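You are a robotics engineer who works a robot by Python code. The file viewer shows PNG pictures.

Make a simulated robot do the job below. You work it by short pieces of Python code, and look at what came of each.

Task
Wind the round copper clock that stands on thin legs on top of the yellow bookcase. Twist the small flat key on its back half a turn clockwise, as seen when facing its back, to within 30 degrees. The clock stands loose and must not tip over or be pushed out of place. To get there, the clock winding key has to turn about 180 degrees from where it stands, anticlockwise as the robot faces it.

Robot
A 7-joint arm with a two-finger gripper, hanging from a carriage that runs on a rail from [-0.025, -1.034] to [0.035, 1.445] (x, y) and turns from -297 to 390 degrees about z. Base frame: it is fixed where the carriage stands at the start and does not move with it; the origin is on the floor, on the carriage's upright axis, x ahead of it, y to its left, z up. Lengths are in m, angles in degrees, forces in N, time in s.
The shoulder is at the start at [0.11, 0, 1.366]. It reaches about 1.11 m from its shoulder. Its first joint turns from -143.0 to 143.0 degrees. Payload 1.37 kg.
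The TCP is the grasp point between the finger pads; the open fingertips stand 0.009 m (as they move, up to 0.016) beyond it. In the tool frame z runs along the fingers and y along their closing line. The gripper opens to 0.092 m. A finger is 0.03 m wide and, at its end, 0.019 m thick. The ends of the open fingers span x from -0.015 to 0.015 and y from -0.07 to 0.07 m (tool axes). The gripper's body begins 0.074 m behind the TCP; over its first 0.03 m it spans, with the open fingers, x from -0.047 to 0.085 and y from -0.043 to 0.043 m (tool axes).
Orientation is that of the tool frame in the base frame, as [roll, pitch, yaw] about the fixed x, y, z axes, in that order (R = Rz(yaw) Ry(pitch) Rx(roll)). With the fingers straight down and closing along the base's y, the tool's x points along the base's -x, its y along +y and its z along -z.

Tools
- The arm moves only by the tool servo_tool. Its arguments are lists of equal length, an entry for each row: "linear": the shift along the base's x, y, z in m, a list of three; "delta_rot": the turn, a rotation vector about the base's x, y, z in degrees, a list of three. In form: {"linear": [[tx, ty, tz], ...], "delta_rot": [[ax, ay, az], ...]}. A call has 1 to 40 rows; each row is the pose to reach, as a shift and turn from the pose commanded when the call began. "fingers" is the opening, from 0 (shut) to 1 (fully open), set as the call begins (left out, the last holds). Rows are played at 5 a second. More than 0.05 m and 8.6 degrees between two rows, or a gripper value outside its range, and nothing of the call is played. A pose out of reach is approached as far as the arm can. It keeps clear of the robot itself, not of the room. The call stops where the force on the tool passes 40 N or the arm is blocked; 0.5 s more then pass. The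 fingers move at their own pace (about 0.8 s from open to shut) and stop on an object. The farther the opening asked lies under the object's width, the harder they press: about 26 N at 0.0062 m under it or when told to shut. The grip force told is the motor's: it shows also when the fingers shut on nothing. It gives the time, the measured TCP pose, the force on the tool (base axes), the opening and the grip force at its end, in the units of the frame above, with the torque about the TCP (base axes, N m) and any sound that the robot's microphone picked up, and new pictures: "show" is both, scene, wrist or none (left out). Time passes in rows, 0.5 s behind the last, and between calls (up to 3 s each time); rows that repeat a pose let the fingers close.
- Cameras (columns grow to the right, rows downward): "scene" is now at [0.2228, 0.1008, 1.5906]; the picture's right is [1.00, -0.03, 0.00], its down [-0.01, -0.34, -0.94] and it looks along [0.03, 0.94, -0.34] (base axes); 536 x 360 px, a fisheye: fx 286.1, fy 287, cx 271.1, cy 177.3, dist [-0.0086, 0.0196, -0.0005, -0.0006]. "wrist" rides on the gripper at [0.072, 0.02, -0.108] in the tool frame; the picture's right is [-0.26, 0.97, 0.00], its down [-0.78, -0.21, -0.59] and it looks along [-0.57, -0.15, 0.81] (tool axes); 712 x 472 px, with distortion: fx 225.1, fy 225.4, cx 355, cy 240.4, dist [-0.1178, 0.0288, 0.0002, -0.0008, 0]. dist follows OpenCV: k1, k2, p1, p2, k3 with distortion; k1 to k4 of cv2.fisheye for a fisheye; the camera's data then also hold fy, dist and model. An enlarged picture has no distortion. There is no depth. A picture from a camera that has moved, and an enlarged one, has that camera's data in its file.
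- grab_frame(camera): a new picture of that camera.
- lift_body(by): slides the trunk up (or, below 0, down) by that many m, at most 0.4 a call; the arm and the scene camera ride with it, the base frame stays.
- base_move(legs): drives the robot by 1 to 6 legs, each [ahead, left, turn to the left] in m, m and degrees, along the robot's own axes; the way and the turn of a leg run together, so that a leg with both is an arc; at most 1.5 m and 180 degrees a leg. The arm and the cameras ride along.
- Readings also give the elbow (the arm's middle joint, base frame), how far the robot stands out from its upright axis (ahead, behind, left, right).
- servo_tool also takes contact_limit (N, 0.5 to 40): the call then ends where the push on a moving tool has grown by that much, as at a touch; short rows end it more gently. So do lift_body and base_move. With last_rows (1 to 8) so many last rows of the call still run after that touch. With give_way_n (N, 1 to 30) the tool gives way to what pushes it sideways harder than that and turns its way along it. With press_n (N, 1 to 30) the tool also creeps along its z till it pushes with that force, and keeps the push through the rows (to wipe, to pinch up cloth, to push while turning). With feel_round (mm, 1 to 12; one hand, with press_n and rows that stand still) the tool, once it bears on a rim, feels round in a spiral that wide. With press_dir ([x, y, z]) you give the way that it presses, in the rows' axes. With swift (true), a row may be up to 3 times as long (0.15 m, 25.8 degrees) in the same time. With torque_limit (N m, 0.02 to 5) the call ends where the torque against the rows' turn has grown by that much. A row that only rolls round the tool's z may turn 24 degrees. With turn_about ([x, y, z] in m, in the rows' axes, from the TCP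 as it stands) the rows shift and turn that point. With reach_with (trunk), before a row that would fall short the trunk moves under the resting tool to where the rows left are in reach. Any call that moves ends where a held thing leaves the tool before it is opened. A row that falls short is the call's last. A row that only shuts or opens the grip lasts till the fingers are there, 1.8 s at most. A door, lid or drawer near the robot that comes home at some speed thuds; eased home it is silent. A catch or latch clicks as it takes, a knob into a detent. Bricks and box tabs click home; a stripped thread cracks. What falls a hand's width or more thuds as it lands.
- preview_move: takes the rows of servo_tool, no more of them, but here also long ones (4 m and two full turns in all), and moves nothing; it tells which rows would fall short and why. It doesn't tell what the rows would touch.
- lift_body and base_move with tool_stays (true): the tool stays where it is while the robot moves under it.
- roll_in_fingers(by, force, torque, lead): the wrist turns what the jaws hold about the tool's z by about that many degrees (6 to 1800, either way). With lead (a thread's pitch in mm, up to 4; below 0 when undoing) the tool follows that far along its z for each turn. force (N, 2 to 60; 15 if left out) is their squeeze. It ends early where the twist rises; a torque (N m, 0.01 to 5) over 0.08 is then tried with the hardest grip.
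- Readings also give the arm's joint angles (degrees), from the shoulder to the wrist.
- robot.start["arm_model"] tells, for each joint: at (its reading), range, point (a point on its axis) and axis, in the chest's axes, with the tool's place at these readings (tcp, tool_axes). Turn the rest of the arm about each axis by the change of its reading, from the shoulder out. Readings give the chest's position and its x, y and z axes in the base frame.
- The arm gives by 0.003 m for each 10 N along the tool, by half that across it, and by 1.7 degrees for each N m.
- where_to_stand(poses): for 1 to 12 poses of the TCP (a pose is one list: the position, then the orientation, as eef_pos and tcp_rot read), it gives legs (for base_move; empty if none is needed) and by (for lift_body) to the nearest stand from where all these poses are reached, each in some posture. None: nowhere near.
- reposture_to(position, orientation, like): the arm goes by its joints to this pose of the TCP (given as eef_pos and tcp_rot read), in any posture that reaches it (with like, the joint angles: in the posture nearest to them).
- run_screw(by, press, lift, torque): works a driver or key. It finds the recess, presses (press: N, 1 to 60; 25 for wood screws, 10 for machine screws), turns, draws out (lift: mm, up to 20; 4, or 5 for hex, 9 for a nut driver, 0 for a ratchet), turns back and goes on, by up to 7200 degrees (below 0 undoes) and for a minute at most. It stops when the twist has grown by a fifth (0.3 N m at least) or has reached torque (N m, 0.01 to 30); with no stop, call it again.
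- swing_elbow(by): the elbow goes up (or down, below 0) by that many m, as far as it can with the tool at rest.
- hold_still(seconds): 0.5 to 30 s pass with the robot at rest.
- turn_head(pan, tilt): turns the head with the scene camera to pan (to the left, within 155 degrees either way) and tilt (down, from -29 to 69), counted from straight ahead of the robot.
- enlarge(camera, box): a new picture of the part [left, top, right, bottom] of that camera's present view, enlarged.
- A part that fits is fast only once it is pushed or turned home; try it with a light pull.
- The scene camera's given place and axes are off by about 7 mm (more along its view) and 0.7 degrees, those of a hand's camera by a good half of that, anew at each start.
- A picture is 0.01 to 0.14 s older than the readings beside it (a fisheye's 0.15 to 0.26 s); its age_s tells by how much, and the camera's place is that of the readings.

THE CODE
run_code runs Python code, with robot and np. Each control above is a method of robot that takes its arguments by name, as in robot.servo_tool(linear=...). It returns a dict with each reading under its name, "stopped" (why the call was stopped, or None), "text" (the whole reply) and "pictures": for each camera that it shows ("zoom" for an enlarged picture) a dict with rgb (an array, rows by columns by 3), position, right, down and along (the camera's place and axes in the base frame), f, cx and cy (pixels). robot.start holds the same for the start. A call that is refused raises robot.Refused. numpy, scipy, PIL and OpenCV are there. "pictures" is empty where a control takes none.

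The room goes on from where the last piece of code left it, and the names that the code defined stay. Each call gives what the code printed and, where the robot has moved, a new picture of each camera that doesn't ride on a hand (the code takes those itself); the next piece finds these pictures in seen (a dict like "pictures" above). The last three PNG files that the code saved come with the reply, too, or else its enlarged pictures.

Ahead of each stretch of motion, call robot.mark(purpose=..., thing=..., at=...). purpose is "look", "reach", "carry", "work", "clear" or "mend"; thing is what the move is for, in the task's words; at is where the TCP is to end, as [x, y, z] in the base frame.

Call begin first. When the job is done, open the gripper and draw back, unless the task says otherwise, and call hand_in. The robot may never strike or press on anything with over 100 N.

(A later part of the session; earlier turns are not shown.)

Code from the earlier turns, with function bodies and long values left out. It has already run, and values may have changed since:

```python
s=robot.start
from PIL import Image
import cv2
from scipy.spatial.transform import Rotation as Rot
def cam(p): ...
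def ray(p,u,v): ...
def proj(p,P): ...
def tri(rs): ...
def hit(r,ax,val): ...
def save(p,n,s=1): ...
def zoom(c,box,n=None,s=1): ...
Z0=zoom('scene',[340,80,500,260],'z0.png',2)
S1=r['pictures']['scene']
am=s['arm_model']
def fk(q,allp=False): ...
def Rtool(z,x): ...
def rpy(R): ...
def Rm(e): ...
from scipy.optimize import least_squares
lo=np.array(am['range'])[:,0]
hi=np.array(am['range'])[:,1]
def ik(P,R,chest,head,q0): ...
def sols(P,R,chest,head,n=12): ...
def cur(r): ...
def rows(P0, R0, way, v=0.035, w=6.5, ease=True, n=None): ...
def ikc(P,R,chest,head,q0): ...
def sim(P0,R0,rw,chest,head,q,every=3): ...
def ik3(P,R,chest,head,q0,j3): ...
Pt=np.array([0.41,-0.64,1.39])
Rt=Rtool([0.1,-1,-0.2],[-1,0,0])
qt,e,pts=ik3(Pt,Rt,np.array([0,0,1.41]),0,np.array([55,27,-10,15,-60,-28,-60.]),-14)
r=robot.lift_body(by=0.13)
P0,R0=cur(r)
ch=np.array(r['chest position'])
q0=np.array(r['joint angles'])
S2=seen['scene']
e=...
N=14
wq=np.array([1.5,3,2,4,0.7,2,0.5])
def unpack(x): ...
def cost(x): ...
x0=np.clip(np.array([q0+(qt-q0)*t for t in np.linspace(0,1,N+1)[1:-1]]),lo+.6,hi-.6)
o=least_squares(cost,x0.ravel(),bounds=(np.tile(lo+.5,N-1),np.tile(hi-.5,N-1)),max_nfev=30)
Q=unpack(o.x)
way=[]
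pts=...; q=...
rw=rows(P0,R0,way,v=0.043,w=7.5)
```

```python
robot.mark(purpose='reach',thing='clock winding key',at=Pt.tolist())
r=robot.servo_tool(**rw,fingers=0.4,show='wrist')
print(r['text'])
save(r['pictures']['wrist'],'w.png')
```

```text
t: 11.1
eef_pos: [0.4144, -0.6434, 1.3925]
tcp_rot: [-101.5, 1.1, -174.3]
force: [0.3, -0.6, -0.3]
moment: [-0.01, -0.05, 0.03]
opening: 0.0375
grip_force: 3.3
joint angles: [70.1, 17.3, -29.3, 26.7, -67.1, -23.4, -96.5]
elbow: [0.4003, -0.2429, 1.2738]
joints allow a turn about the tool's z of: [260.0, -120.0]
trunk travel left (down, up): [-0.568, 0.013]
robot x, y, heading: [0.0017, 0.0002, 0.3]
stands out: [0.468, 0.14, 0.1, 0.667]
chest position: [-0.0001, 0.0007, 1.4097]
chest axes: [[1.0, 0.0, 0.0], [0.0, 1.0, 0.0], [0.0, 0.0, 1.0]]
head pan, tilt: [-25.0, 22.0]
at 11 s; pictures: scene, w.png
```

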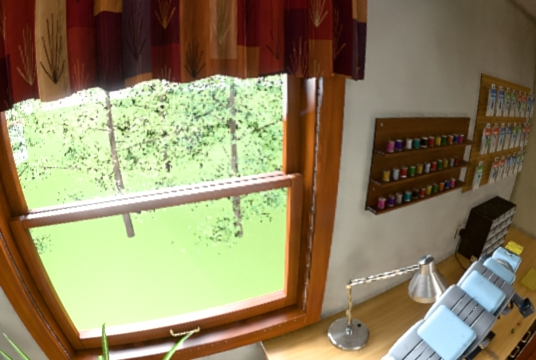

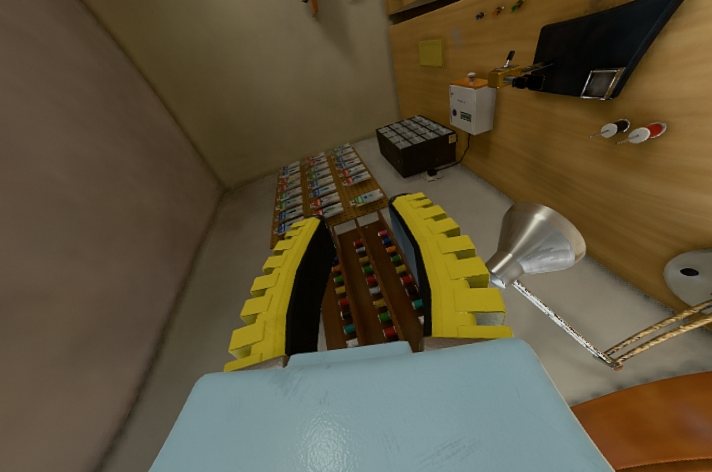

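```python
log=[(np.array(s['joint angles']),s),(np.array(r['joint angles']),r)]
print(fk(r['joint angles'])[0]+r['chest position'])
robot.mark(purpose='reach',thing='clock winding key',at=[0.44,0.41,1.39])
r=robot.base_move(legs=[[0.025,1.05,0]])
print(r['text'])
S3=r['pictures']['scene'];save(S3,'s3.png',2);print(cam(S3))
```

```text
[ 0.4733 -0.6335  1.2418]
t: 16.4
eef_pos: [0.4803, 0.4316, 1.3934]
tcp_rot: [-101.3, 1.2, -170.5]
force: [0.8, 0.0, 0.0]
moment: [0.02, -0.04, -0.01]
opening: 0.0375
grip_force: 2.7
joint angles: [69.9, 17.3, -29.2, 26.7, -67.2, -23.4, -96.5]
elbow: [0.4394, 0.8284, 1.2692]
trunk travel left (down, up): [-0.567, 0.014]
robot x, y, heading: [0.0252, 1.0444, 3.7]
stands out: [0.469, 0.14, 0.1, 0.666]
chest position: [0.0239, 1.0443, 1.4097]
chest axes: [[0.9978, 0.0665, 0.0], [-0.0665, 0.9978, 0.0], [0.0, 0.0, 1.0]]
head pan, tilt: [-25.0, 22.0]
{'position': array([0.3379, 1.0233, 1.7164]), 'right': array([-0.3609, -0.9326,  0.    ]), 'down': array([-0.3493,  0.1352, -0.9272]), 'along': array([ 0.8647, -0.3347, -0.3745]), 'f': 286.1, 'cx': 271.1, 'cy': 177.3, 'fy': 287.0, 'dist': array([-0.0086,  0.0196, -0.0005, -0.0006]), 'model': 'fisheye', 'age_s': 0.188}
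at 16 s; pictures: scene, s3.png
```

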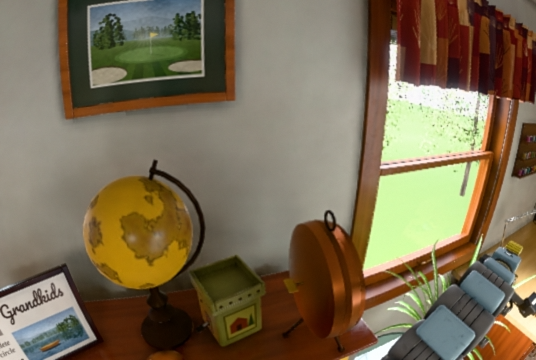

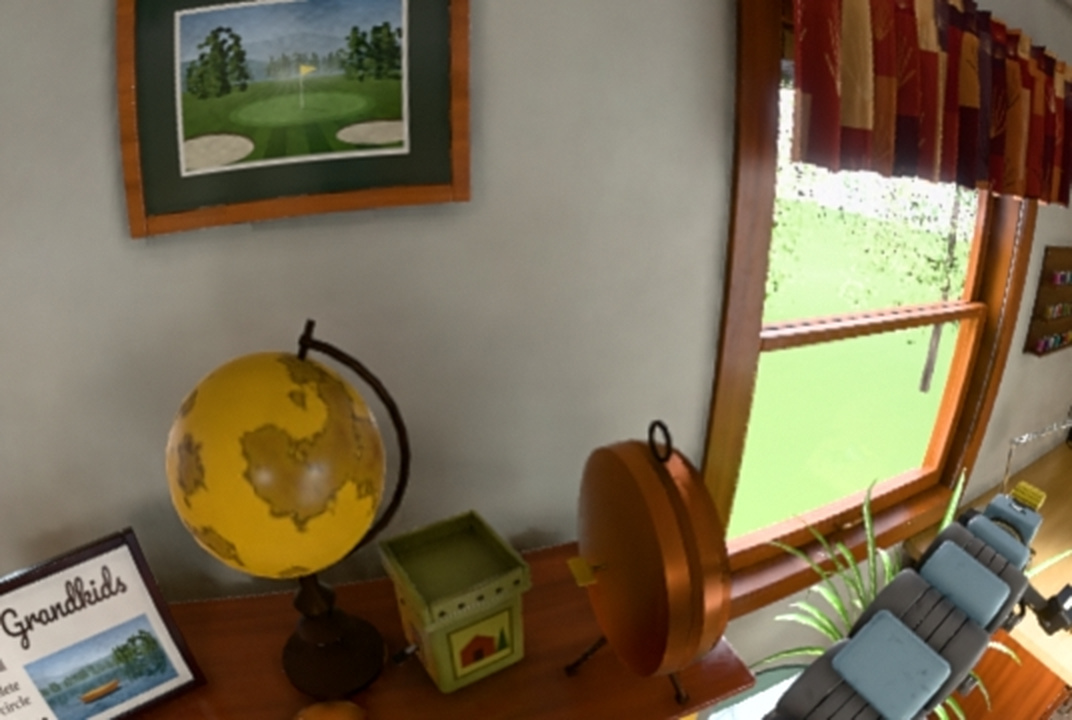

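```python
Z3k=zoom('scene',[265,255,325,315],'a.png',2)
Z3c=zoom('scene',[240,200,400,360],'b.png',2)
Z3g=zoom('scene',[70,150,280,360],'c.png',2)
```

```text
at 16 s; pictures: a.png, b.png, c.png
```

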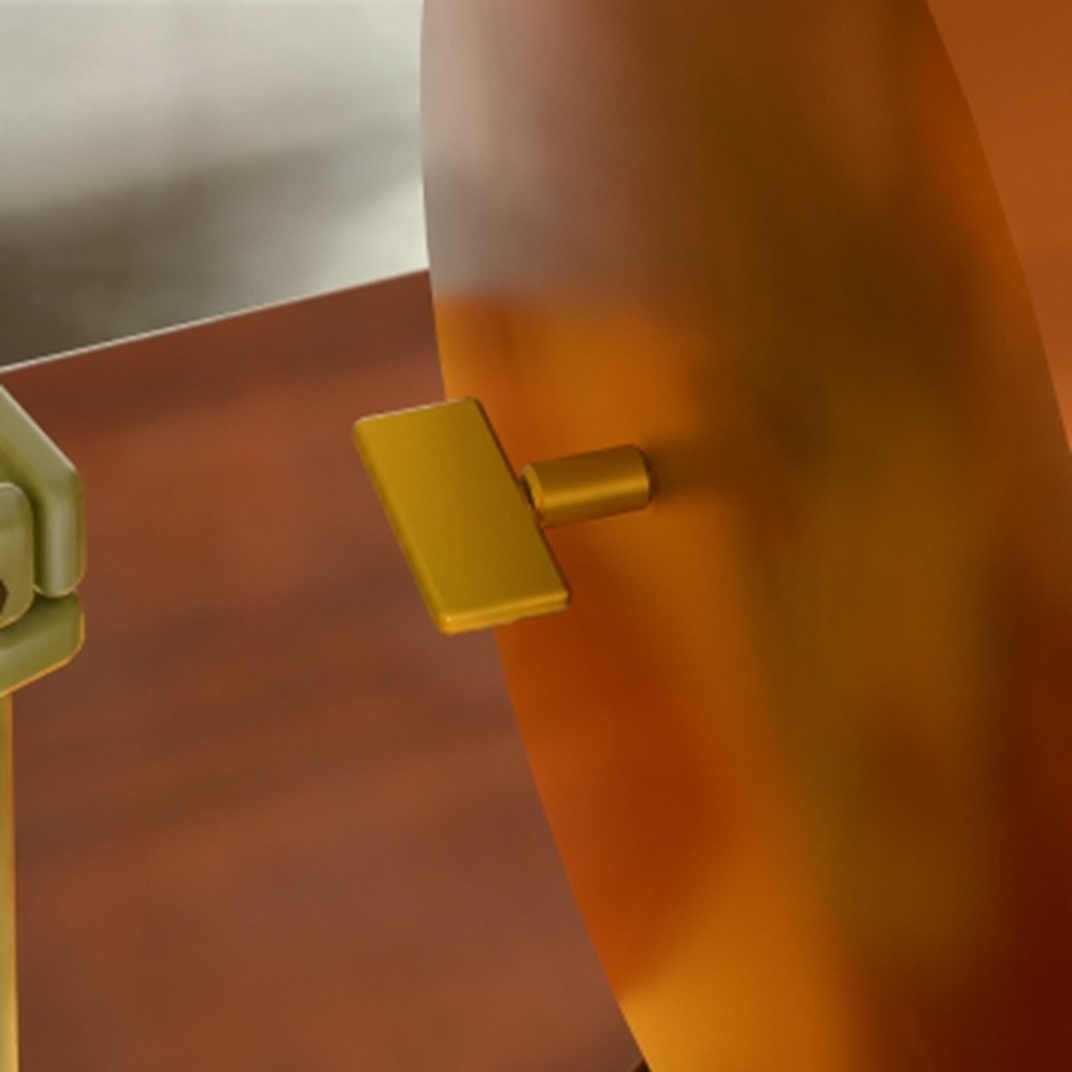

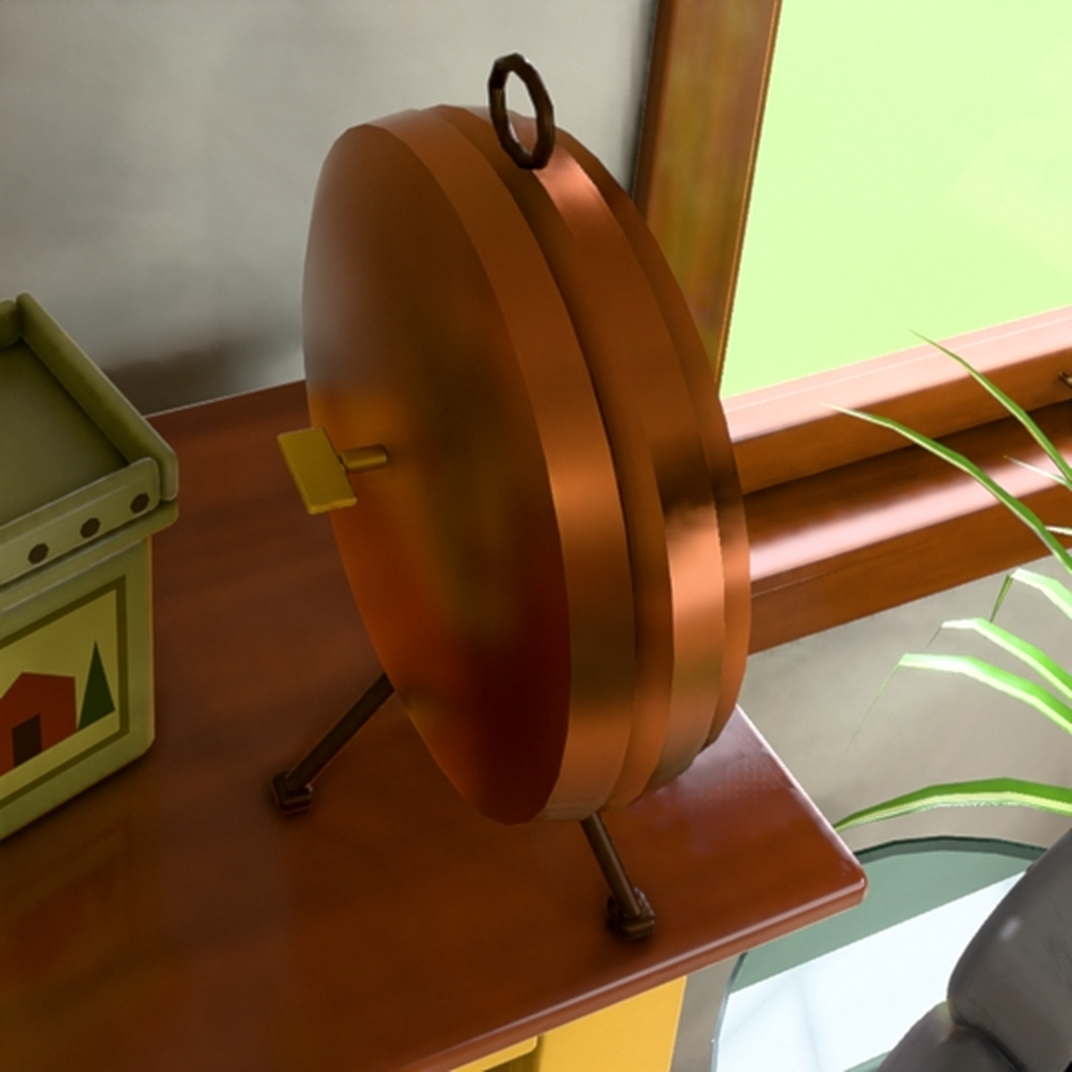

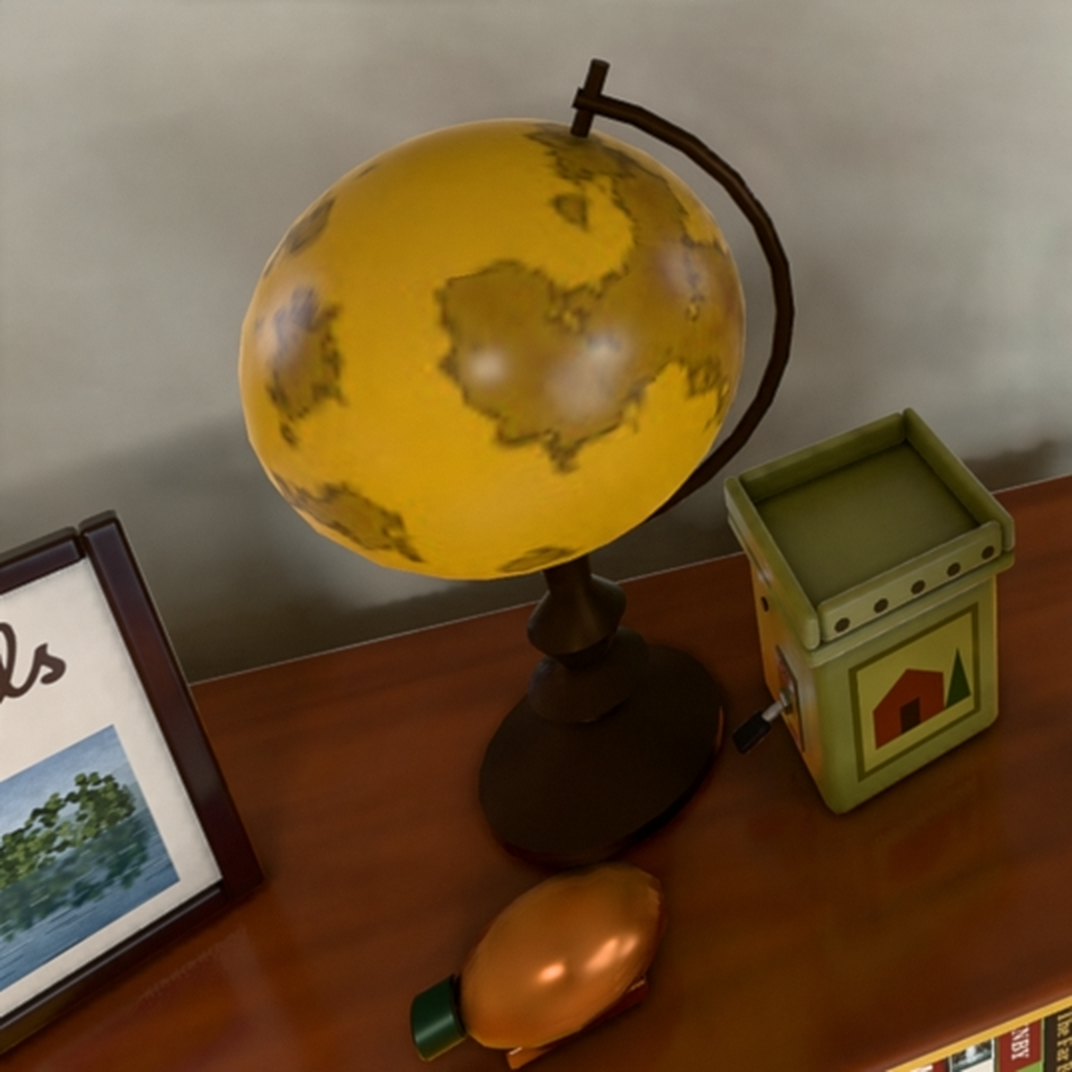

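```python
def R2(p,u,v): return ray(p,(u+.5)/2-.5,(v+.5)/2-.5)
pairs=dict(corner=((347,938),Z3c,(864,884)),footL=((302,837),Z3c,(633,918)),footB=((362,762),Z3c,(293,793)),ring=((510,355),Z3c,(521,111)),gtip=((449,145),Z3g,(599,62)),gjoint=((438,167),Z3g,(588,101)),frameR=((232,568),Z3g,(255,895)))
X={}
for k,(a,p,b) in pairs.items():
    X[k],e=tri([R2(Z0,*a),R2(p,*b)]);print(k,X[k],e)
def cone(p,pts):
    D=np.array([R2(p,*a)[1] for a in pts]);n=np.linalg.lstsq(D,np.ones(len(D)),rcond=None)[0]
    return (p['position'],n/np.linalg.norm(n)),np.arccos(1/np.linalg.norm(n))
c0,a0=cone(Z0,[(242,320),(395,181),(531,290),(300,424),(280,232),(490,212)])
c3,a3=cone(Z3g,[(239,370),(510,119),(745,320),(480,579),(300,515),(680,490),(320,195)])
G,e=tri([c0,c3]);print('globe',G,e,np.linalg.norm(G-c0[0])*np.sin(a0),np.linalg.norm(G-c3[0])*np.sin(a3))
zt=1.145
for k,a in dict(boxFL=(840,813),boxFR=(997,720),boxBL=(768,690)).items(): print(k,hit(R2(Z3g,*a),2,zt))
for k,a in dict(tFL=(815,615),tFR=(1010,520),tBL=(728,480),tBR=(908,410)).items(): print(k,[hit(R2(Z3g,*a),2,z) for z in (1.25,1.27,1.29)])
print('footR',hit(R2(Z0,564,847),2,X['footL'][2]))
print('stem base',[hit(R2(Z3k,642,476),2,z) for z in (1.28,1.3,1.32,1.34)])
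```

```text
corner [0.5912 0.6687 1.175 ] [0.0007, 0.0007]
footL [0.6084 0.7582 1.1824] [0.0012, 0.0012]
footB [0.6943 0.851  1.1822] [0.0011, 0.0011]
ring [0.6871 0.7804 1.4694] [0.0005, 0.0005]
gtip [0.7932 1.049  1.5746] [0.0033, 0.0033]
gjoint [0.7921 1.0558 1.5587] [0.0026, 0.0026]
frameR [0.7858 1.2684 1.1715] [0.0029, 0.0029]
globe [0.7964 1.1032 1.4459] [0.0025, 0.0025] 0.10032989050452791 0.10200332543723407
boxFL [0.736  0.9869 1.145 ]
boxFR [0.758 0.886 1.145]
boxBL [0.8298 1.0142 1.145 ]
tFL [array([0.778 , 0.9851, 1.25  ]), array([0.7591, 0.9867, 1.27  ]), array([0.7403, 0.9884, 1.29  ])]
tFR [array([0.8067, 0.8589, 1.25  ]), array([0.7866, 0.866 , 1.27  ]), array([0.7665, 0.873 , 1.29  ])]
tBL [array([0.9073, 1.0197, 1.25  ]), array([0.8829, 1.0198, 1.27  ]), array([0.8585, 1.02  , 1.29  ])]
tBR [array([0.9354, 0.891 , 1.25  ]), array([0.9097, 0.8967, 1.27  ]), array([0.8841, 0.9023, 1.29  ])]
footR [0.7604 0.7436 1.1824]
stem base [array([0.7459, 0.7898, 1.28  ]), array([0.7272, 0.8005, 1.3   ]), array([0.7085, 0.8112, 1.32  ]), array([0.6898, 0.8219, 1.34  ])]
at 16 s; pictures: none, as the robot has not moved
```

```python
zt=1.175
back=[(367,124),(343,135),(322,165),(309,220),(303,290),(306,385),(330,515),(357,605),(392,680),(440,765),(480,812),(510,825),(540,815),(560,775),(570,700),(568,600),(553,490),(525,370),(490,272),(450,198),(405,145)]
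dial=[(530,433),(600,450),(645,492),(664,555),(650,625),(600,692),(530,735),(445,750),(370,732),(322,685),(307,625),(325,552),(375,492),(450,447)]
def nrm(yaw,tilt): return np.array([np.sin(yaw)*np.cos(tilt),np.cos(yaw)*np.cos(tilt),np.sin(tilt)])
def onplane(rr,C,n):
    o,d=rr;return o+d*((C-o)@n)/(d@n)
def circ(C,n,rad,m=720):
    a=np.cross(n,[0,0,1]);a/=np.linalg.norm(a);b=np.cross(a,n);t=np.linspace(0,2*np.pi,m)
    return C+rad*(np.outer(np.cos(t),a)+np.outer(np.sin(t),b))
def dres(p,pts,C,n,rad):
    uv=(proj(p,circ(C,n,rad))+.5)*2-.5
    return [cv2.pointPolygonTest(uv.astype(np.float32),(float(a),float(b)),True) for a,b in pts]
def f(x):
    n=nrm(x[3],x[4]);return np.r_[dres(Z3c,back,x[:3],n,x[5]),dres(Z0,dial,x[:3]-n*x[6],n,x[7]),(x[6]-0.06)*100]
o=least_squares(f,[0.69,0.81,1.33,0.1,0,0.11,0.06,0.095],diff_step=1e-4,x_scale=0.01)
print(o.x,np.degrees(o.x[3:5]),o.fun.round(1))
Cb=o.x[:3];nb=nrm(*o.x[3:5])
kb=onplane(R2(Z3k,642,476),Cb,nb);print('key base',kb,kb-Cb)
for k,a in dict(a=(355,422),b=(475,397),c=(570,597),d=(445,622),e=(532,496)).items(): print(k,hit(R2(Z3k,*a),2,kb[2]+0.0015))
for k,a in dict(boxFL=(840,813),boxFR=(997,720),boxBL=(768,690)).items(): print(k,hit(R2(Z3g,*a),2,zt))
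for k,a in dict(tFL=(815,615),tFR=(1010,520),tBL=(728,480),tBR=(908,410)).items(): print(k,[hit(R2(Z3g,*a),2,z) for z in (1.30,1.32,1.34)])
print('ball',tri([R2(Z0,183,592),R2(Z3g,562,957)]))
```

```text
[0.693  0.8097 1.3352 0.0907 0.0143 0.1139 0.0499 0.0957] [5.1958 0.8182] [-2.3  1.1  1.2  2.2  0.4 -3.  -3.  -2.3  3.   3.9  0.8 -0.6 -2.9 -0.5
  2.5  2.7  2.  -0.3 -1.8 -0.7  0.4 -1.3 -2.9 -0.8  1.6  1.6  1.   0.3
 -0.2 -2.3 -1.5  0.4  1.   2.8  1.1 -1. ]
key base [0.7138 0.8081 1.3143] [ 0.0208 -0.0016 -0.021 ]
a [0.7359 0.8414 1.3158]
b [0.7343 0.8237 1.3158]
c [0.6965 0.8278 1.3158]
d [0.6985 0.8449 1.3158]
e [0.7145 0.8246 1.3158]
boxFL [0.7151 0.9888 1.175 ]
boxFR [0.7359 0.8932 1.175 ]
boxBL [0.804  1.0147 1.175 ]
tFL [array([0.7308, 0.9892, 1.3   ]), array([0.712 , 0.9908, 1.32  ]), array([0.6931, 0.9925, 1.34  ])]
tFR [array([0.7565, 0.8765, 1.3   ]), array([0.7364, 0.8836, 1.32  ]), array([0.7162, 0.8906, 1.34  ])]
tBL [array([0.8463, 1.0201, 1.3   ]), array([0.8219, 1.0202, 1.32  ]), array([0.7974, 1.0204, 1.34  ])]
tBR [array([0.8713, 0.9052, 1.3   ]), array([0.8457, 0.9108, 1.32  ]), array([0.8201, 0.9165, 1.34  ])]
ball (array([0.6756, 1.1182, 1.2049]), [0.0004, 0.0004])
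at 16 s; pictures: none, as the robot has not moved
```

```python
L=0.0682
def Ry(a): return Rot.from_euler('y',a,degrees=True).as_matrix()
def _r(ax,a):
    c,s_=np.cos(np.radians(a)),np.sin(np.radians(a))
    if ax==0: return np.array([[1,0,0],[0,c,-s_],[0,s_,c]])
    if ax==1: return np.array([[c,0,s_],[0,1,0],[-s_,0,c]])
    return np.array([[c,-s_,0],[s_,c,0],[0,0,1]])
Roff=np.eye(3)
def fk2(q):
    R=_r(2,-q[0]);p=np.array([0.11,0,0.]);pts=[p];Rs=[]
    for ax,a,n in ((1,-q[1],3),(0,q[2],2),(1,-q[3],4)):
        M=_r(ax,a)
        for i in range(n):
            R=R@M;p=p-R[:,2]*L;pts.append(p);Rs.append(R)
    R=R@_r(2,-q[4]);p=p-R[:,2]*0.0608;pts.append(p);Rs.append(R)
    M=_r(1,-q[5])
    for l in (L,L,0.06):
        R=R@M;p=p-R[:,2]*l;pts.append(p);Rs.append(R)
    R=R@_r(2,-q[6]);p=p-R[:,2]*0.153
    return p,R@Roff,np.array(pts),Rs
p,R,pts,_=fk2(am['at']);Roff=R.T@np.array(am['tool_axes']).T;print(p,am['tcp'],Roff)
p,R,pts,_=fk2(r['joint angles']);Rc=np.array(r['chest axes']).T;ch=np.array(r['chest position'])
print(Rc@p+ch,r['eef_pos'],rpy(Rc@R),r['tcp_rot']);print(pts@Rc.T+ch,r['elbow'])
Zh=zoom('scene',[476,232,536,292+30])
from PIL import ImageDraw
def overlay(p,n,segs=(),dots=(),s=2):
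    im=Image.fromarray(p['rgb']);im=im.resize((im.width*s,im.height*s),Image.LANCZOS);d=ImageDraw.Draw(im)
    for sg in segs:
        uv=(proj(p,np.array(sg))+.5)*s-.5;d.line([tuple(a) for a in uv],fill=(255,0,0),width=1)
    for a in dots:
        u,v=(proj(p,np.array(a))[0]+.5)*s-.5;d.ellipse([u-3,v-3,u+3,v+3],fill=(0,255,255))
    im.save(n)
Pw=pts@Rc.T+ch;P0,R0=cur(r)
bx=[P0+R0@np.array(a) for a in ([-.047,-.043,-.074],[.085,-.043,-.074],[.085,.043,-.074],[-.047,.043,-.074],[-.047,-.043,-.074])]
overlay(Zh,'a.png',[np.vstack([Pw[6:],P0]),bx],list(Pw[6:])+[P0])
Za=zoom('scene',[380,225,536,360]);overlay(Za,'b.png',[np.vstack([Pw[6:],P0]),bx],list(Pw[6:])+[P0])
```

```text
[ 0.808   0.1157 -0.1231] [0.719, 0.347, -0.1308] [[-0.8604 -0.4969  0.1132]
 [-0.5096  0.8411 -0.1815]
 [-0.005  -0.2138 -0.9769]]
[-0.0227  0.5828  1.6594] [0.4803, 0.4316, 1.3934] [-13.533  -37.927   44.7445] [-101.3, 1.2, -170.5]
[[0.1337 1.0516 1.4097]
 [0.1419 1.0331 1.3446]
 [0.1576 0.9977 1.2884]
 [0.1793 0.9486 1.2464]
 [0.1679 0.8923 1.2096]
 [0.1262 0.843  1.1876]
 [0.0966 0.7818 1.192 ]
 [0.0854 0.7215 1.2219]
 [0.0951 0.6751 1.271 ]
 [0.1235 0.6525 1.3288]
 [0.1488 0.6324 1.3803]
 [0.1507 0.6127 1.4455]
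 [0.1258 0.5991 1.5076]
 [0.084  0.5945 1.5503]] [0.4394, 0.8284, 1.2692]
at 16 s; pictures: a.png, b.png
```

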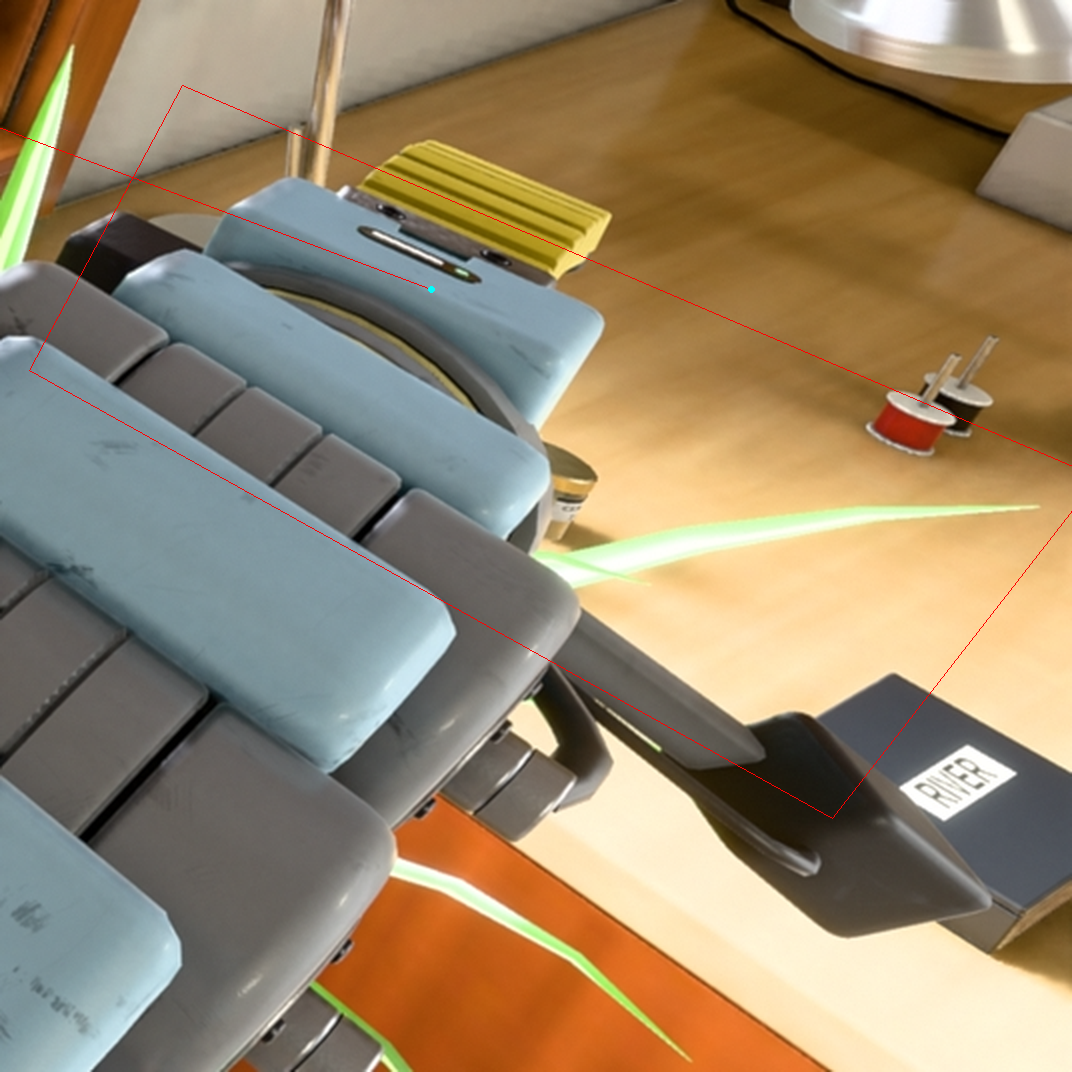

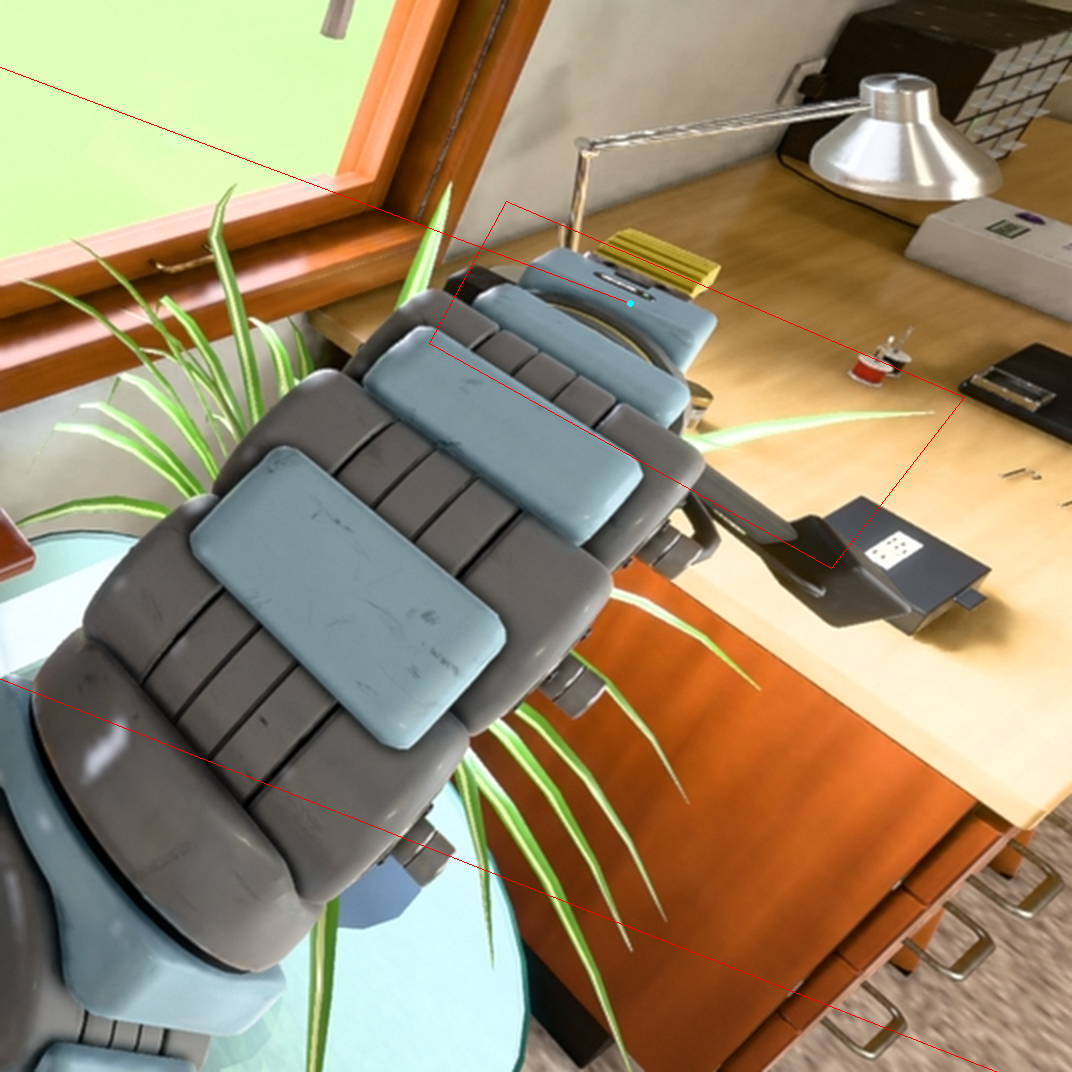

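```python
Roff=np.eye(3)
def fk2(q):
    R=_r(2,-q[0]);p=np.array([0.11,0,0.]);pts=[p];Rs=[]
    for ax,a,n in ((1,-q[1],3),(0,-q[2],2),(1,-q[3],4)):
        M=_r(ax,a)
        for i in range(n):
            R=R@M;p=p-R[:,2]*L;pts.append(p);Rs.append(R)
    R=R@_r(2,-q[4]);p=p-R[:,2]*0.0608;pts.append(p);Rs.append(R)
    M=_r(1,-q[5])
    for l in (L,L,0.06):
        R=R@M;p=p-R[:,2]*l;pts.append(p);Rs.append(R)
    R=R@_r(2,-q[6]);p=p-R[:,2]*0.153
    return p,R@Roff,np.array(pts),Rs
p,R,pts,_=fk2(am['at']);Roff=R.T@np.array(am['tool_axes']).T;print(p,am['tcp'],Roff)
p,R,pts,Rs=fk2(r['joint angles'])
print(Rc@p+ch,r['eef_pos'],rpy(Rc@R),r['tcp_rot']);Pw=pts@Rc.T+ch;print(Pw,r['elbow'])
segs=[np.vstack([Pw[8:],P0])]
for i in (10,11,12,13):
    Ri=Rc@Rs[i-1];segs.append([Pw[i]+Ri@np.array([a*0.03,b*0.045,0]) for a,b in ((1,1),(1,-1),(-1,-1),(-1,1),(1,1))])
overlay(Za,'b.png',segs,list(Pw[8:])+[P0,P0+R0@[0.072,0.02,-0.108]])
```

```text
[ 0.719   0.3471 -0.131 ] [0.719, 0.347, -0.1308] [[-1.      0.0002  0.0002]
 [ 0.0002  1.      0.0001]
 [-0.0002  0.0001 -1.    ]]
[0.4801 0.431  1.3908] [0.4803, 0.4316, 1.3934] [-101.484     0.9973 -170.4912] [-101.3, 1.2, -170.5]
[[0.1337 1.0516 1.4097]
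 [0.1419 1.0331 1.3446]
 [0.1576 0.9977 1.2884]
 [0.1793 0.9486 1.2464]
 [0.2287 0.9193 1.2096]
 [0.2932 0.9171 1.1876]
 [0.3585 0.8979 1.192 ]
 [0.4107 0.8657 1.2219]
 [0.4386 0.8274 1.271 ]
 [0.4363 0.7912 1.3288]
 [0.4342 0.759  1.3803]
 [0.4372 0.7031 1.4193]
 [0.4449 0.6368 1.4331]
 [0.4548 0.5788 1.4212]] [0.4394, 0.8284, 1.2692]
at 16 s; pictures: b.png
```

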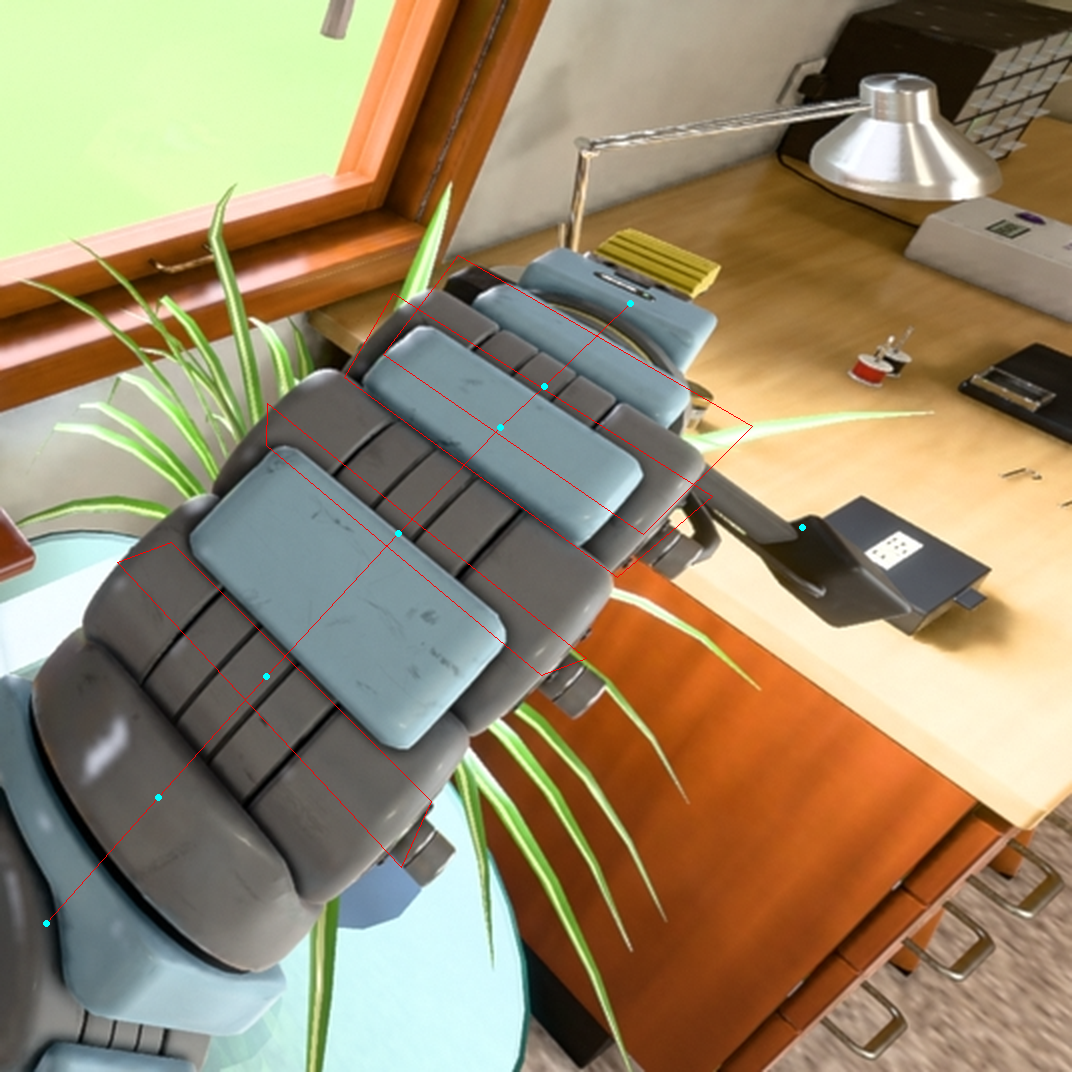

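```python
Wf=zoom('wrist',[255,180,465,390],'a.png',2);print(Wf['rgb'].shape)
```

```text
(475, 712, 3)
at 16 s; pictures: a.png
```

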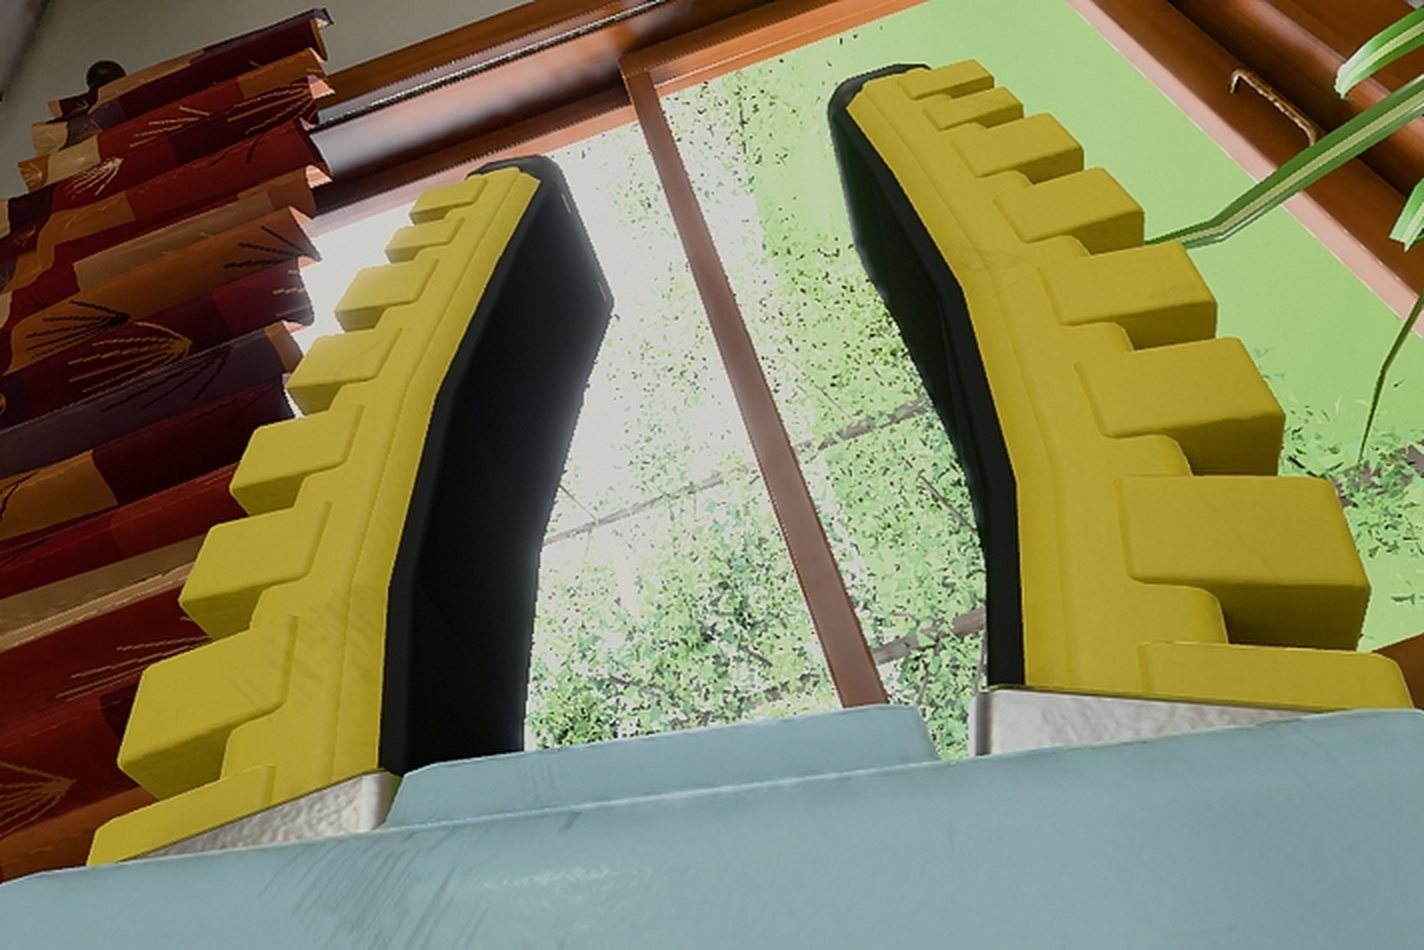

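```python
def toolray(p,rr,u,v):
    P,R=cur(rr);o,d=R2(p,u,v);return R.T@(o-P),R.T@d
for nm,pp in dict(right=[(988,685),(985,490),(942,305),(832,105)],left=[(408,765),(415,585),(462,392),(558,178)]).items():
    print(nm,[hit(toolray(Wf,r,*a),0,0.015) for a in pp])
print('far tips',hit(toolray(Wf,r,612,305),0,-0.015),hit(toolray(Wf,r,855,250),0,-0.015))
print('outer',hit(toolray(Wf,r,975,60),0,0.015),hit(toolray(Wf,r,1180,243),0,0.015),hit(toolray(Wf,r,1330,478),0,0.015))
```

```text
right [array([ 0.015 ,  0.0226, -0.0779]), array([ 0.015 ,  0.0259, -0.0636]), array([ 0.015 ,  0.0273, -0.0429]), array([ 0.015 ,  0.0225, -0.0011])]
left [array([ 0.015 , -0.0152, -0.0778]), array([ 0.015 , -0.0183, -0.0633]), array([ 0.015 , -0.0189, -0.0413]), array([ 0.015 , -0.0135, -0.0031])]
far tips [-0.015  -0.0166  0.0081] [-0.015   0.0219  0.0088]
outer [0.015  0.0409 0.0016] [ 0.015   0.0482 -0.0411] [ 0.015   0.047  -0.0674]
at 16 s; pictures: none, as the robot has not moved
```

```python
K=np.array([0.696,0.845,1.336]);A=nrm(np.radians(5.4),np.radians(0.3))
def frame(A):
    U=np.cross([0,0,1.],A);U/=np.linalg.norm(U);return U,np.cross(A,U)   # room side, up
def hand(al,ph,A_=None):
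    a=A if A_ is None else A_;U,Wv=frame(a);al,ph=np.radians([al,ph])
    rad=np.cos(ph)*Wv+np.sin(ph)*U
    return Rtool(-(np.cos(al)*a+np.sin(al)*rad),np.sin(al)*a-np.cos(al)*rad)
def sdbox(P,c,Rb,h):
    q=np.abs((P-c)@Rb)-h;return np.linalg.norm(np.maximum(q,0),axis=1)+np.minimum(q.max(1),0)
def sdcyl(P,c,n,rad,hh):
    d=P-c;a=d@n;rr=np.linalg.norm(d-np.outer(a,n),axis=1);q=np.stack([rr-rad,np.abs(a)-hh],1)
    return np.linalg.norm(np.maximum(q,0),axis=1)+np.minimum(q.max(1),0)
mer=np.array([G+0.122*np.array([0,-np.sin(t),np.cos(t)]) for t in np.radians(np.linspace(20,180,30))]+[X['gtip']])
BOX=[np.array([0.772,0.953,1.25]),_r(2,14),np.array([0.056,0.056,0.078])]
def sd(P):
    return dict(globe=np.minimum(np.linalg.norm(P-G,axis=1)-0.103,np.linalg.norm(P[:,None]-mer[None],axis=2).min(1)-0.007),
      stand=sdcyl(P,np.array([G[0],G[1],1.22]),np.array([0,0,1.]),0.06,0.06),
      box=sdbox(P,*BOX),
      clock=np.minimum.reduce([sdcyl(P,Cb-A*0.027,A,0.115,0.03),sdcyl(P,Cb-A*0.029,A,0.125,0.012),sdcyl(P,Cb,A,0.07,0.01),sdcyl(P,X['ring'],A,0.024,0.004)]),
      case=sdbox(P,np.array([0.765,1.12,0.6]),_r(2,-2),np.array([0.16,0.455,0.576])),
      orn=sdbox(P,np.array([0.676,1.13,1.205]),np.eye(3),np.array([0.035,0.07,0.033])),
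      frame=sdbox(P,np.array([0.735,1.395,1.28]),_r(2,28),np.array([0.03,0.14,0.11])))
def grid(x,y,z,n=(4,4,3)):
    return np.array(np.meshgrid(np.linspace(*x,n[0]),np.linspace(*y,n[1]),np.linspace(*z,n[2]))).reshape(3,-1).T
HP=np.vstack([grid((-.047,.047),(-.043,.043),(-.153,-.074),(5,5,4)),grid((.05,.085),(0,.045),(-.104,-.09),(3,3,2)),grid((.05,.11),(-.005,.055),(-.15,-.104),(3,3,3))])
def armpts(pts):
    return np.vstack([pts,(pts[1:]+pts[:-1])/2])
def world(q,ch,hd):
    p,R,pts,_=fk2(q);Rc=_r(2,hd);return Rc@p+ch,Rc@R,pts@Rc.T+ch
def clear(q,ch,hd):
    p,R,pts=world(q,ch,hd)
    a={k:v.min()-0.055 for k,v in sd(armpts(pts)).items()};h={k:v.min() for k,v in sd(p+HP@R.T).items()}
    fm=lambda d:' '.join(f'{k}:{v:.3f}' for k,v in sorted(d.items(),key=lambda t:t[1])[:2])
    return 'arm '+fm(a)+' | hand '+fm(h)
mid=(lo+hi)/2;half=(hi-lo)/2
def ik2(P,R,ch,hd,q0,wl=0.05,wc=0.0):
    def f(q):
        p,r_,pts=world(q,ch,hd)
        return np.r_[(p-P)*100,Rot.from_matrix(r_@R.T).as_rotvec()*30,wl*((q-mid)/half)**3,wc*(q-q0)]
    o=least_squares(f,np.clip(q0,lo+.01,hi-.01),bounds=(lo,hi),max_nfev=60)
    return o.x,np.linalg.norm(o.fun[:6])
for by,hd in ((1.25,3.7),(1.44,3.7),(1.44,45)):
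  for al in (55,65):
    ch=np.array([0.024*by,by,1.41]);q=np.array([20+hd,35,0,3,-25,-33,120.])
    print('base',by,hd,'alpha',al)
    for ph in (-10,0,20,45,70,90,110):
        q,e=ik2(K+A*0.005,hand(al,ph),ch,hd,q)
        print('  ',ph,q.round(0),round(e,2),clear(q,ch,hd))
```

```text
base 1.25 3.7 alpha 55
   -10 [ -2.  35.  16.   6. -47. -37.  41.] 0.0 arm globe:-0.018 clock:0.071 | hand globe:0.002 box:0.021
   0 [-10.  33.  23.   9. -40. -37.  41.] 0.0 arm globe:0.003 clock:0.071 | hand globe:-0.002 box:0.031
   20 [-13.  26.  33.  17.  -4. -39.  52.] 0.0 arm globe:0.044 clock:0.071 | hand globe:-0.001 box:0.029
   45 [ 18.  19.  29.  28.  33. -39.  91.] 0.0 arm clock:0.071 box:0.082 | hand globe:0.017 box:0.025
   70 [ 31.  15.  21.  32.  23. -32. 107.] 0.0 arm clock:0.071 box:0.079 | hand box:0.021 clock:0.039
   90 [ 36.  11.   2.  32.  -6. -24.  95.] 0.0 arm clock:0.071 box:0.077 | hand box:0.018 clock:0.039
   110 [ 41.   9. -12.  30. -13. -13.  87.] 0.0 arm case:0.059 box:0.069 | hand box:0.014 clock:0.039
base 1.25 3.7 alpha 65
   -10 [  9.  37.  11.   4. -39. -39.  46.] 0.0 arm globe:0.024 clock:0.050 | hand globe:0.001 clock:0.026
   0 [ -3.  35.  20.   8. -35. -38.  42.] 0.0 arm globe:0.038 clock:0.050 | hand globe:-0.000 clock:0.026
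   20 [-16.  30.  34.  14.  -7. -38.  46.] 0.0 arm clock:0.050 globe:0.074 | hand globe:0.010 clock:0.026
   45 [ 23.  21.  27.  27.  45. -39.  90.] 0.0 arm clock:0.050 box:0.101 | hand clock:0.026 globe:0.037
   70 [ 37.  15.  22.  31.  41. -30. 105.] 0.0 arm clock:0.050 box:0.099 | hand clock:0.026 box:0.046
   90 [ 41.  11.  12.  32.  21. -23. 103.] 0.0 arm clock:0.050 box:0.097 | hand clock:0.026 box:0.042
   110 [ 44.   9.  -2.  30.  11. -13.  88.] 0.0 arm clock:0.050 case:0.060 | hand clock:0.026 box:0.037
base 1.44 3.7 alpha 55
   -10 [ 41.  37.  -2.   0. -34. -32.  48.] 3.57 arm globe:-0.010 box:0.068 | hand globe:0.004 box:0.014
   0 [ 43.  37.  -2.   1. -28. -31.  52.] 1.36 arm globe:0.009 box:0.076 | hand globe:-0.002 box:0.026
   20 [ 22.  32.  15.   9. -15. -31.  46.] 0.0 arm globe:0.044 clock:0.071 | hand globe:-0.001 box:0.029
   45 [ 16.  25.  27.  15.  20. -29.  59.] 0.0 arm clock:0.071 box:0.082 | hand globe:0.017 box:0.025
   70 [ 28.  19.  27.  20.  38. -22.  83.] 0.0 arm clock:0.071 box:0.079 | hand box:0.021 clock:0.039
   90 [ 41.  16.  15.  22.  27. -16.  92.] 0.0 arm clock:0.071 box:0.077 | hand box:0.018 clock:0.039
   110 [49. 15.  5. 21. 19. -8. 94.] 0.0 arm case:0.059 box:0.069 | hand box:0.014 clock:0.039
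base 1.44 3.7 alpha 65
   -10 [ 43.  37.  -2.   1. -26. -34.  46.] 5.82 arm globe:0.018 box:0.077 | hand globe:-0.002 box:0.028
   0 [ 45.  37.  -1.   2. -20. -33.  49.] 3.46 arm globe:0.039 clock:0.069 | hand globe:-0.004 clock:0.040
   20 [ 39.  33.   6.   8.  -8. -34.  49.] 0.0 arm clock:0.050 globe:0.074 | hand globe:0.010 clock:0.026
   45 [ 31.  26.  20.  16.  25. -32.  58.] 0.0 arm clock:0.050 box:0.101 | hand clock:0.026 globe:0.037
   70 [ 39.  20.  20.  20.  45. -24.  73.] 0.0 arm clock:0.050 box:0.099 | hand clock:0.026 box:0.046
   90 [ 48.  17.  12.  21.  45. -17.  75.] 0.0 arm clock:0.050 box:0.097 | hand clock:0.026 box:0.042
   110 [51. 15.  7. 20. 61. -8. 59.] 0.0 arm clock:0.050 case:0.060 | hand clock:0.026 box:0.037
base 1.44 45 alpha 55
   -10 [ 85.  37.  -2.  -0. -33. -28.  48.] 8.67 arm globe:0.002 box:0.064 | hand box:0.019 globe:0.021
   0 [ 87.  37.  -1.  -0. -27. -27.  52.] 6.54 arm globe:0.017 box:0.071 | hand globe:0.013 box:0.018
   20 [ 90.  37.  -1.  -0. -16. -24.  58.] 2.11 arm globe:0.046 box:0.081 | hand globe:0.001 box:0.032
   45 [ 68.  31.  18.   7.   5. -23.  52.] 0.0 arm clock:0.071 box:0.082 | hand globe:0.017 box:0.025
   70 [ 69.  24.  22.  13.  32. -18.  64.] 0.0 arm clock:0.071 box:0.079 | hand box:0.021 clock:0.039
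   90 [ 78.  21.  16.  15.  39. -12.  73.] 0.0 arm clock:0.071 box:0.077 | hand box:0.018 clock:0.039
   110 [80. 20. 13. 13. 73. -4. 47.] 0.0 arm case:0.059 box:0.069 | hand box:0.014 clock:0.039
base 1.44 45 alpha 65
   -10 [ 87.  37.  -1.   0. -25. -30.  45.] 10.93 arm globe:0.023 box:0.077 | hand globe:0.022 box:0.033
   0 [ 89.  37.  -1.   1. -19. -29.  48.] 8.63 arm globe:0.041 box:0.084 | hand globe:0.012 box:0.035
   20 [ 92.  37.  -0.   0.  -6. -26.  52.] 3.93 arm globe:0.071 clock:0.076 | hand globe:0.011 box:0.048
   45 [ 89.  31.   6.   8.  13. -26.  53.] 0.0 arm clock:0.050 box:0.101 | hand clock:0.026 globe:0.037
   70 [ 81.  25.  16.  13.  41. -21.  56.] 0.0 arm clock:0.050 box:0.099 | hand clock:0.026 box:0.046
   90 [ 82.  22.  16.  13.  62. -14.  51.] 0.0 arm clock:0.050 box:0.097 | hand clock:0.026 box:0.042
   110 [ 89.  21.   9.  12. 101.  -8.  15.] 0.0 arm clock:0.050 case:0.060 | hand clock:0.026 box:0.037
at 16 s; pictures: none, as the robot has not moved
```

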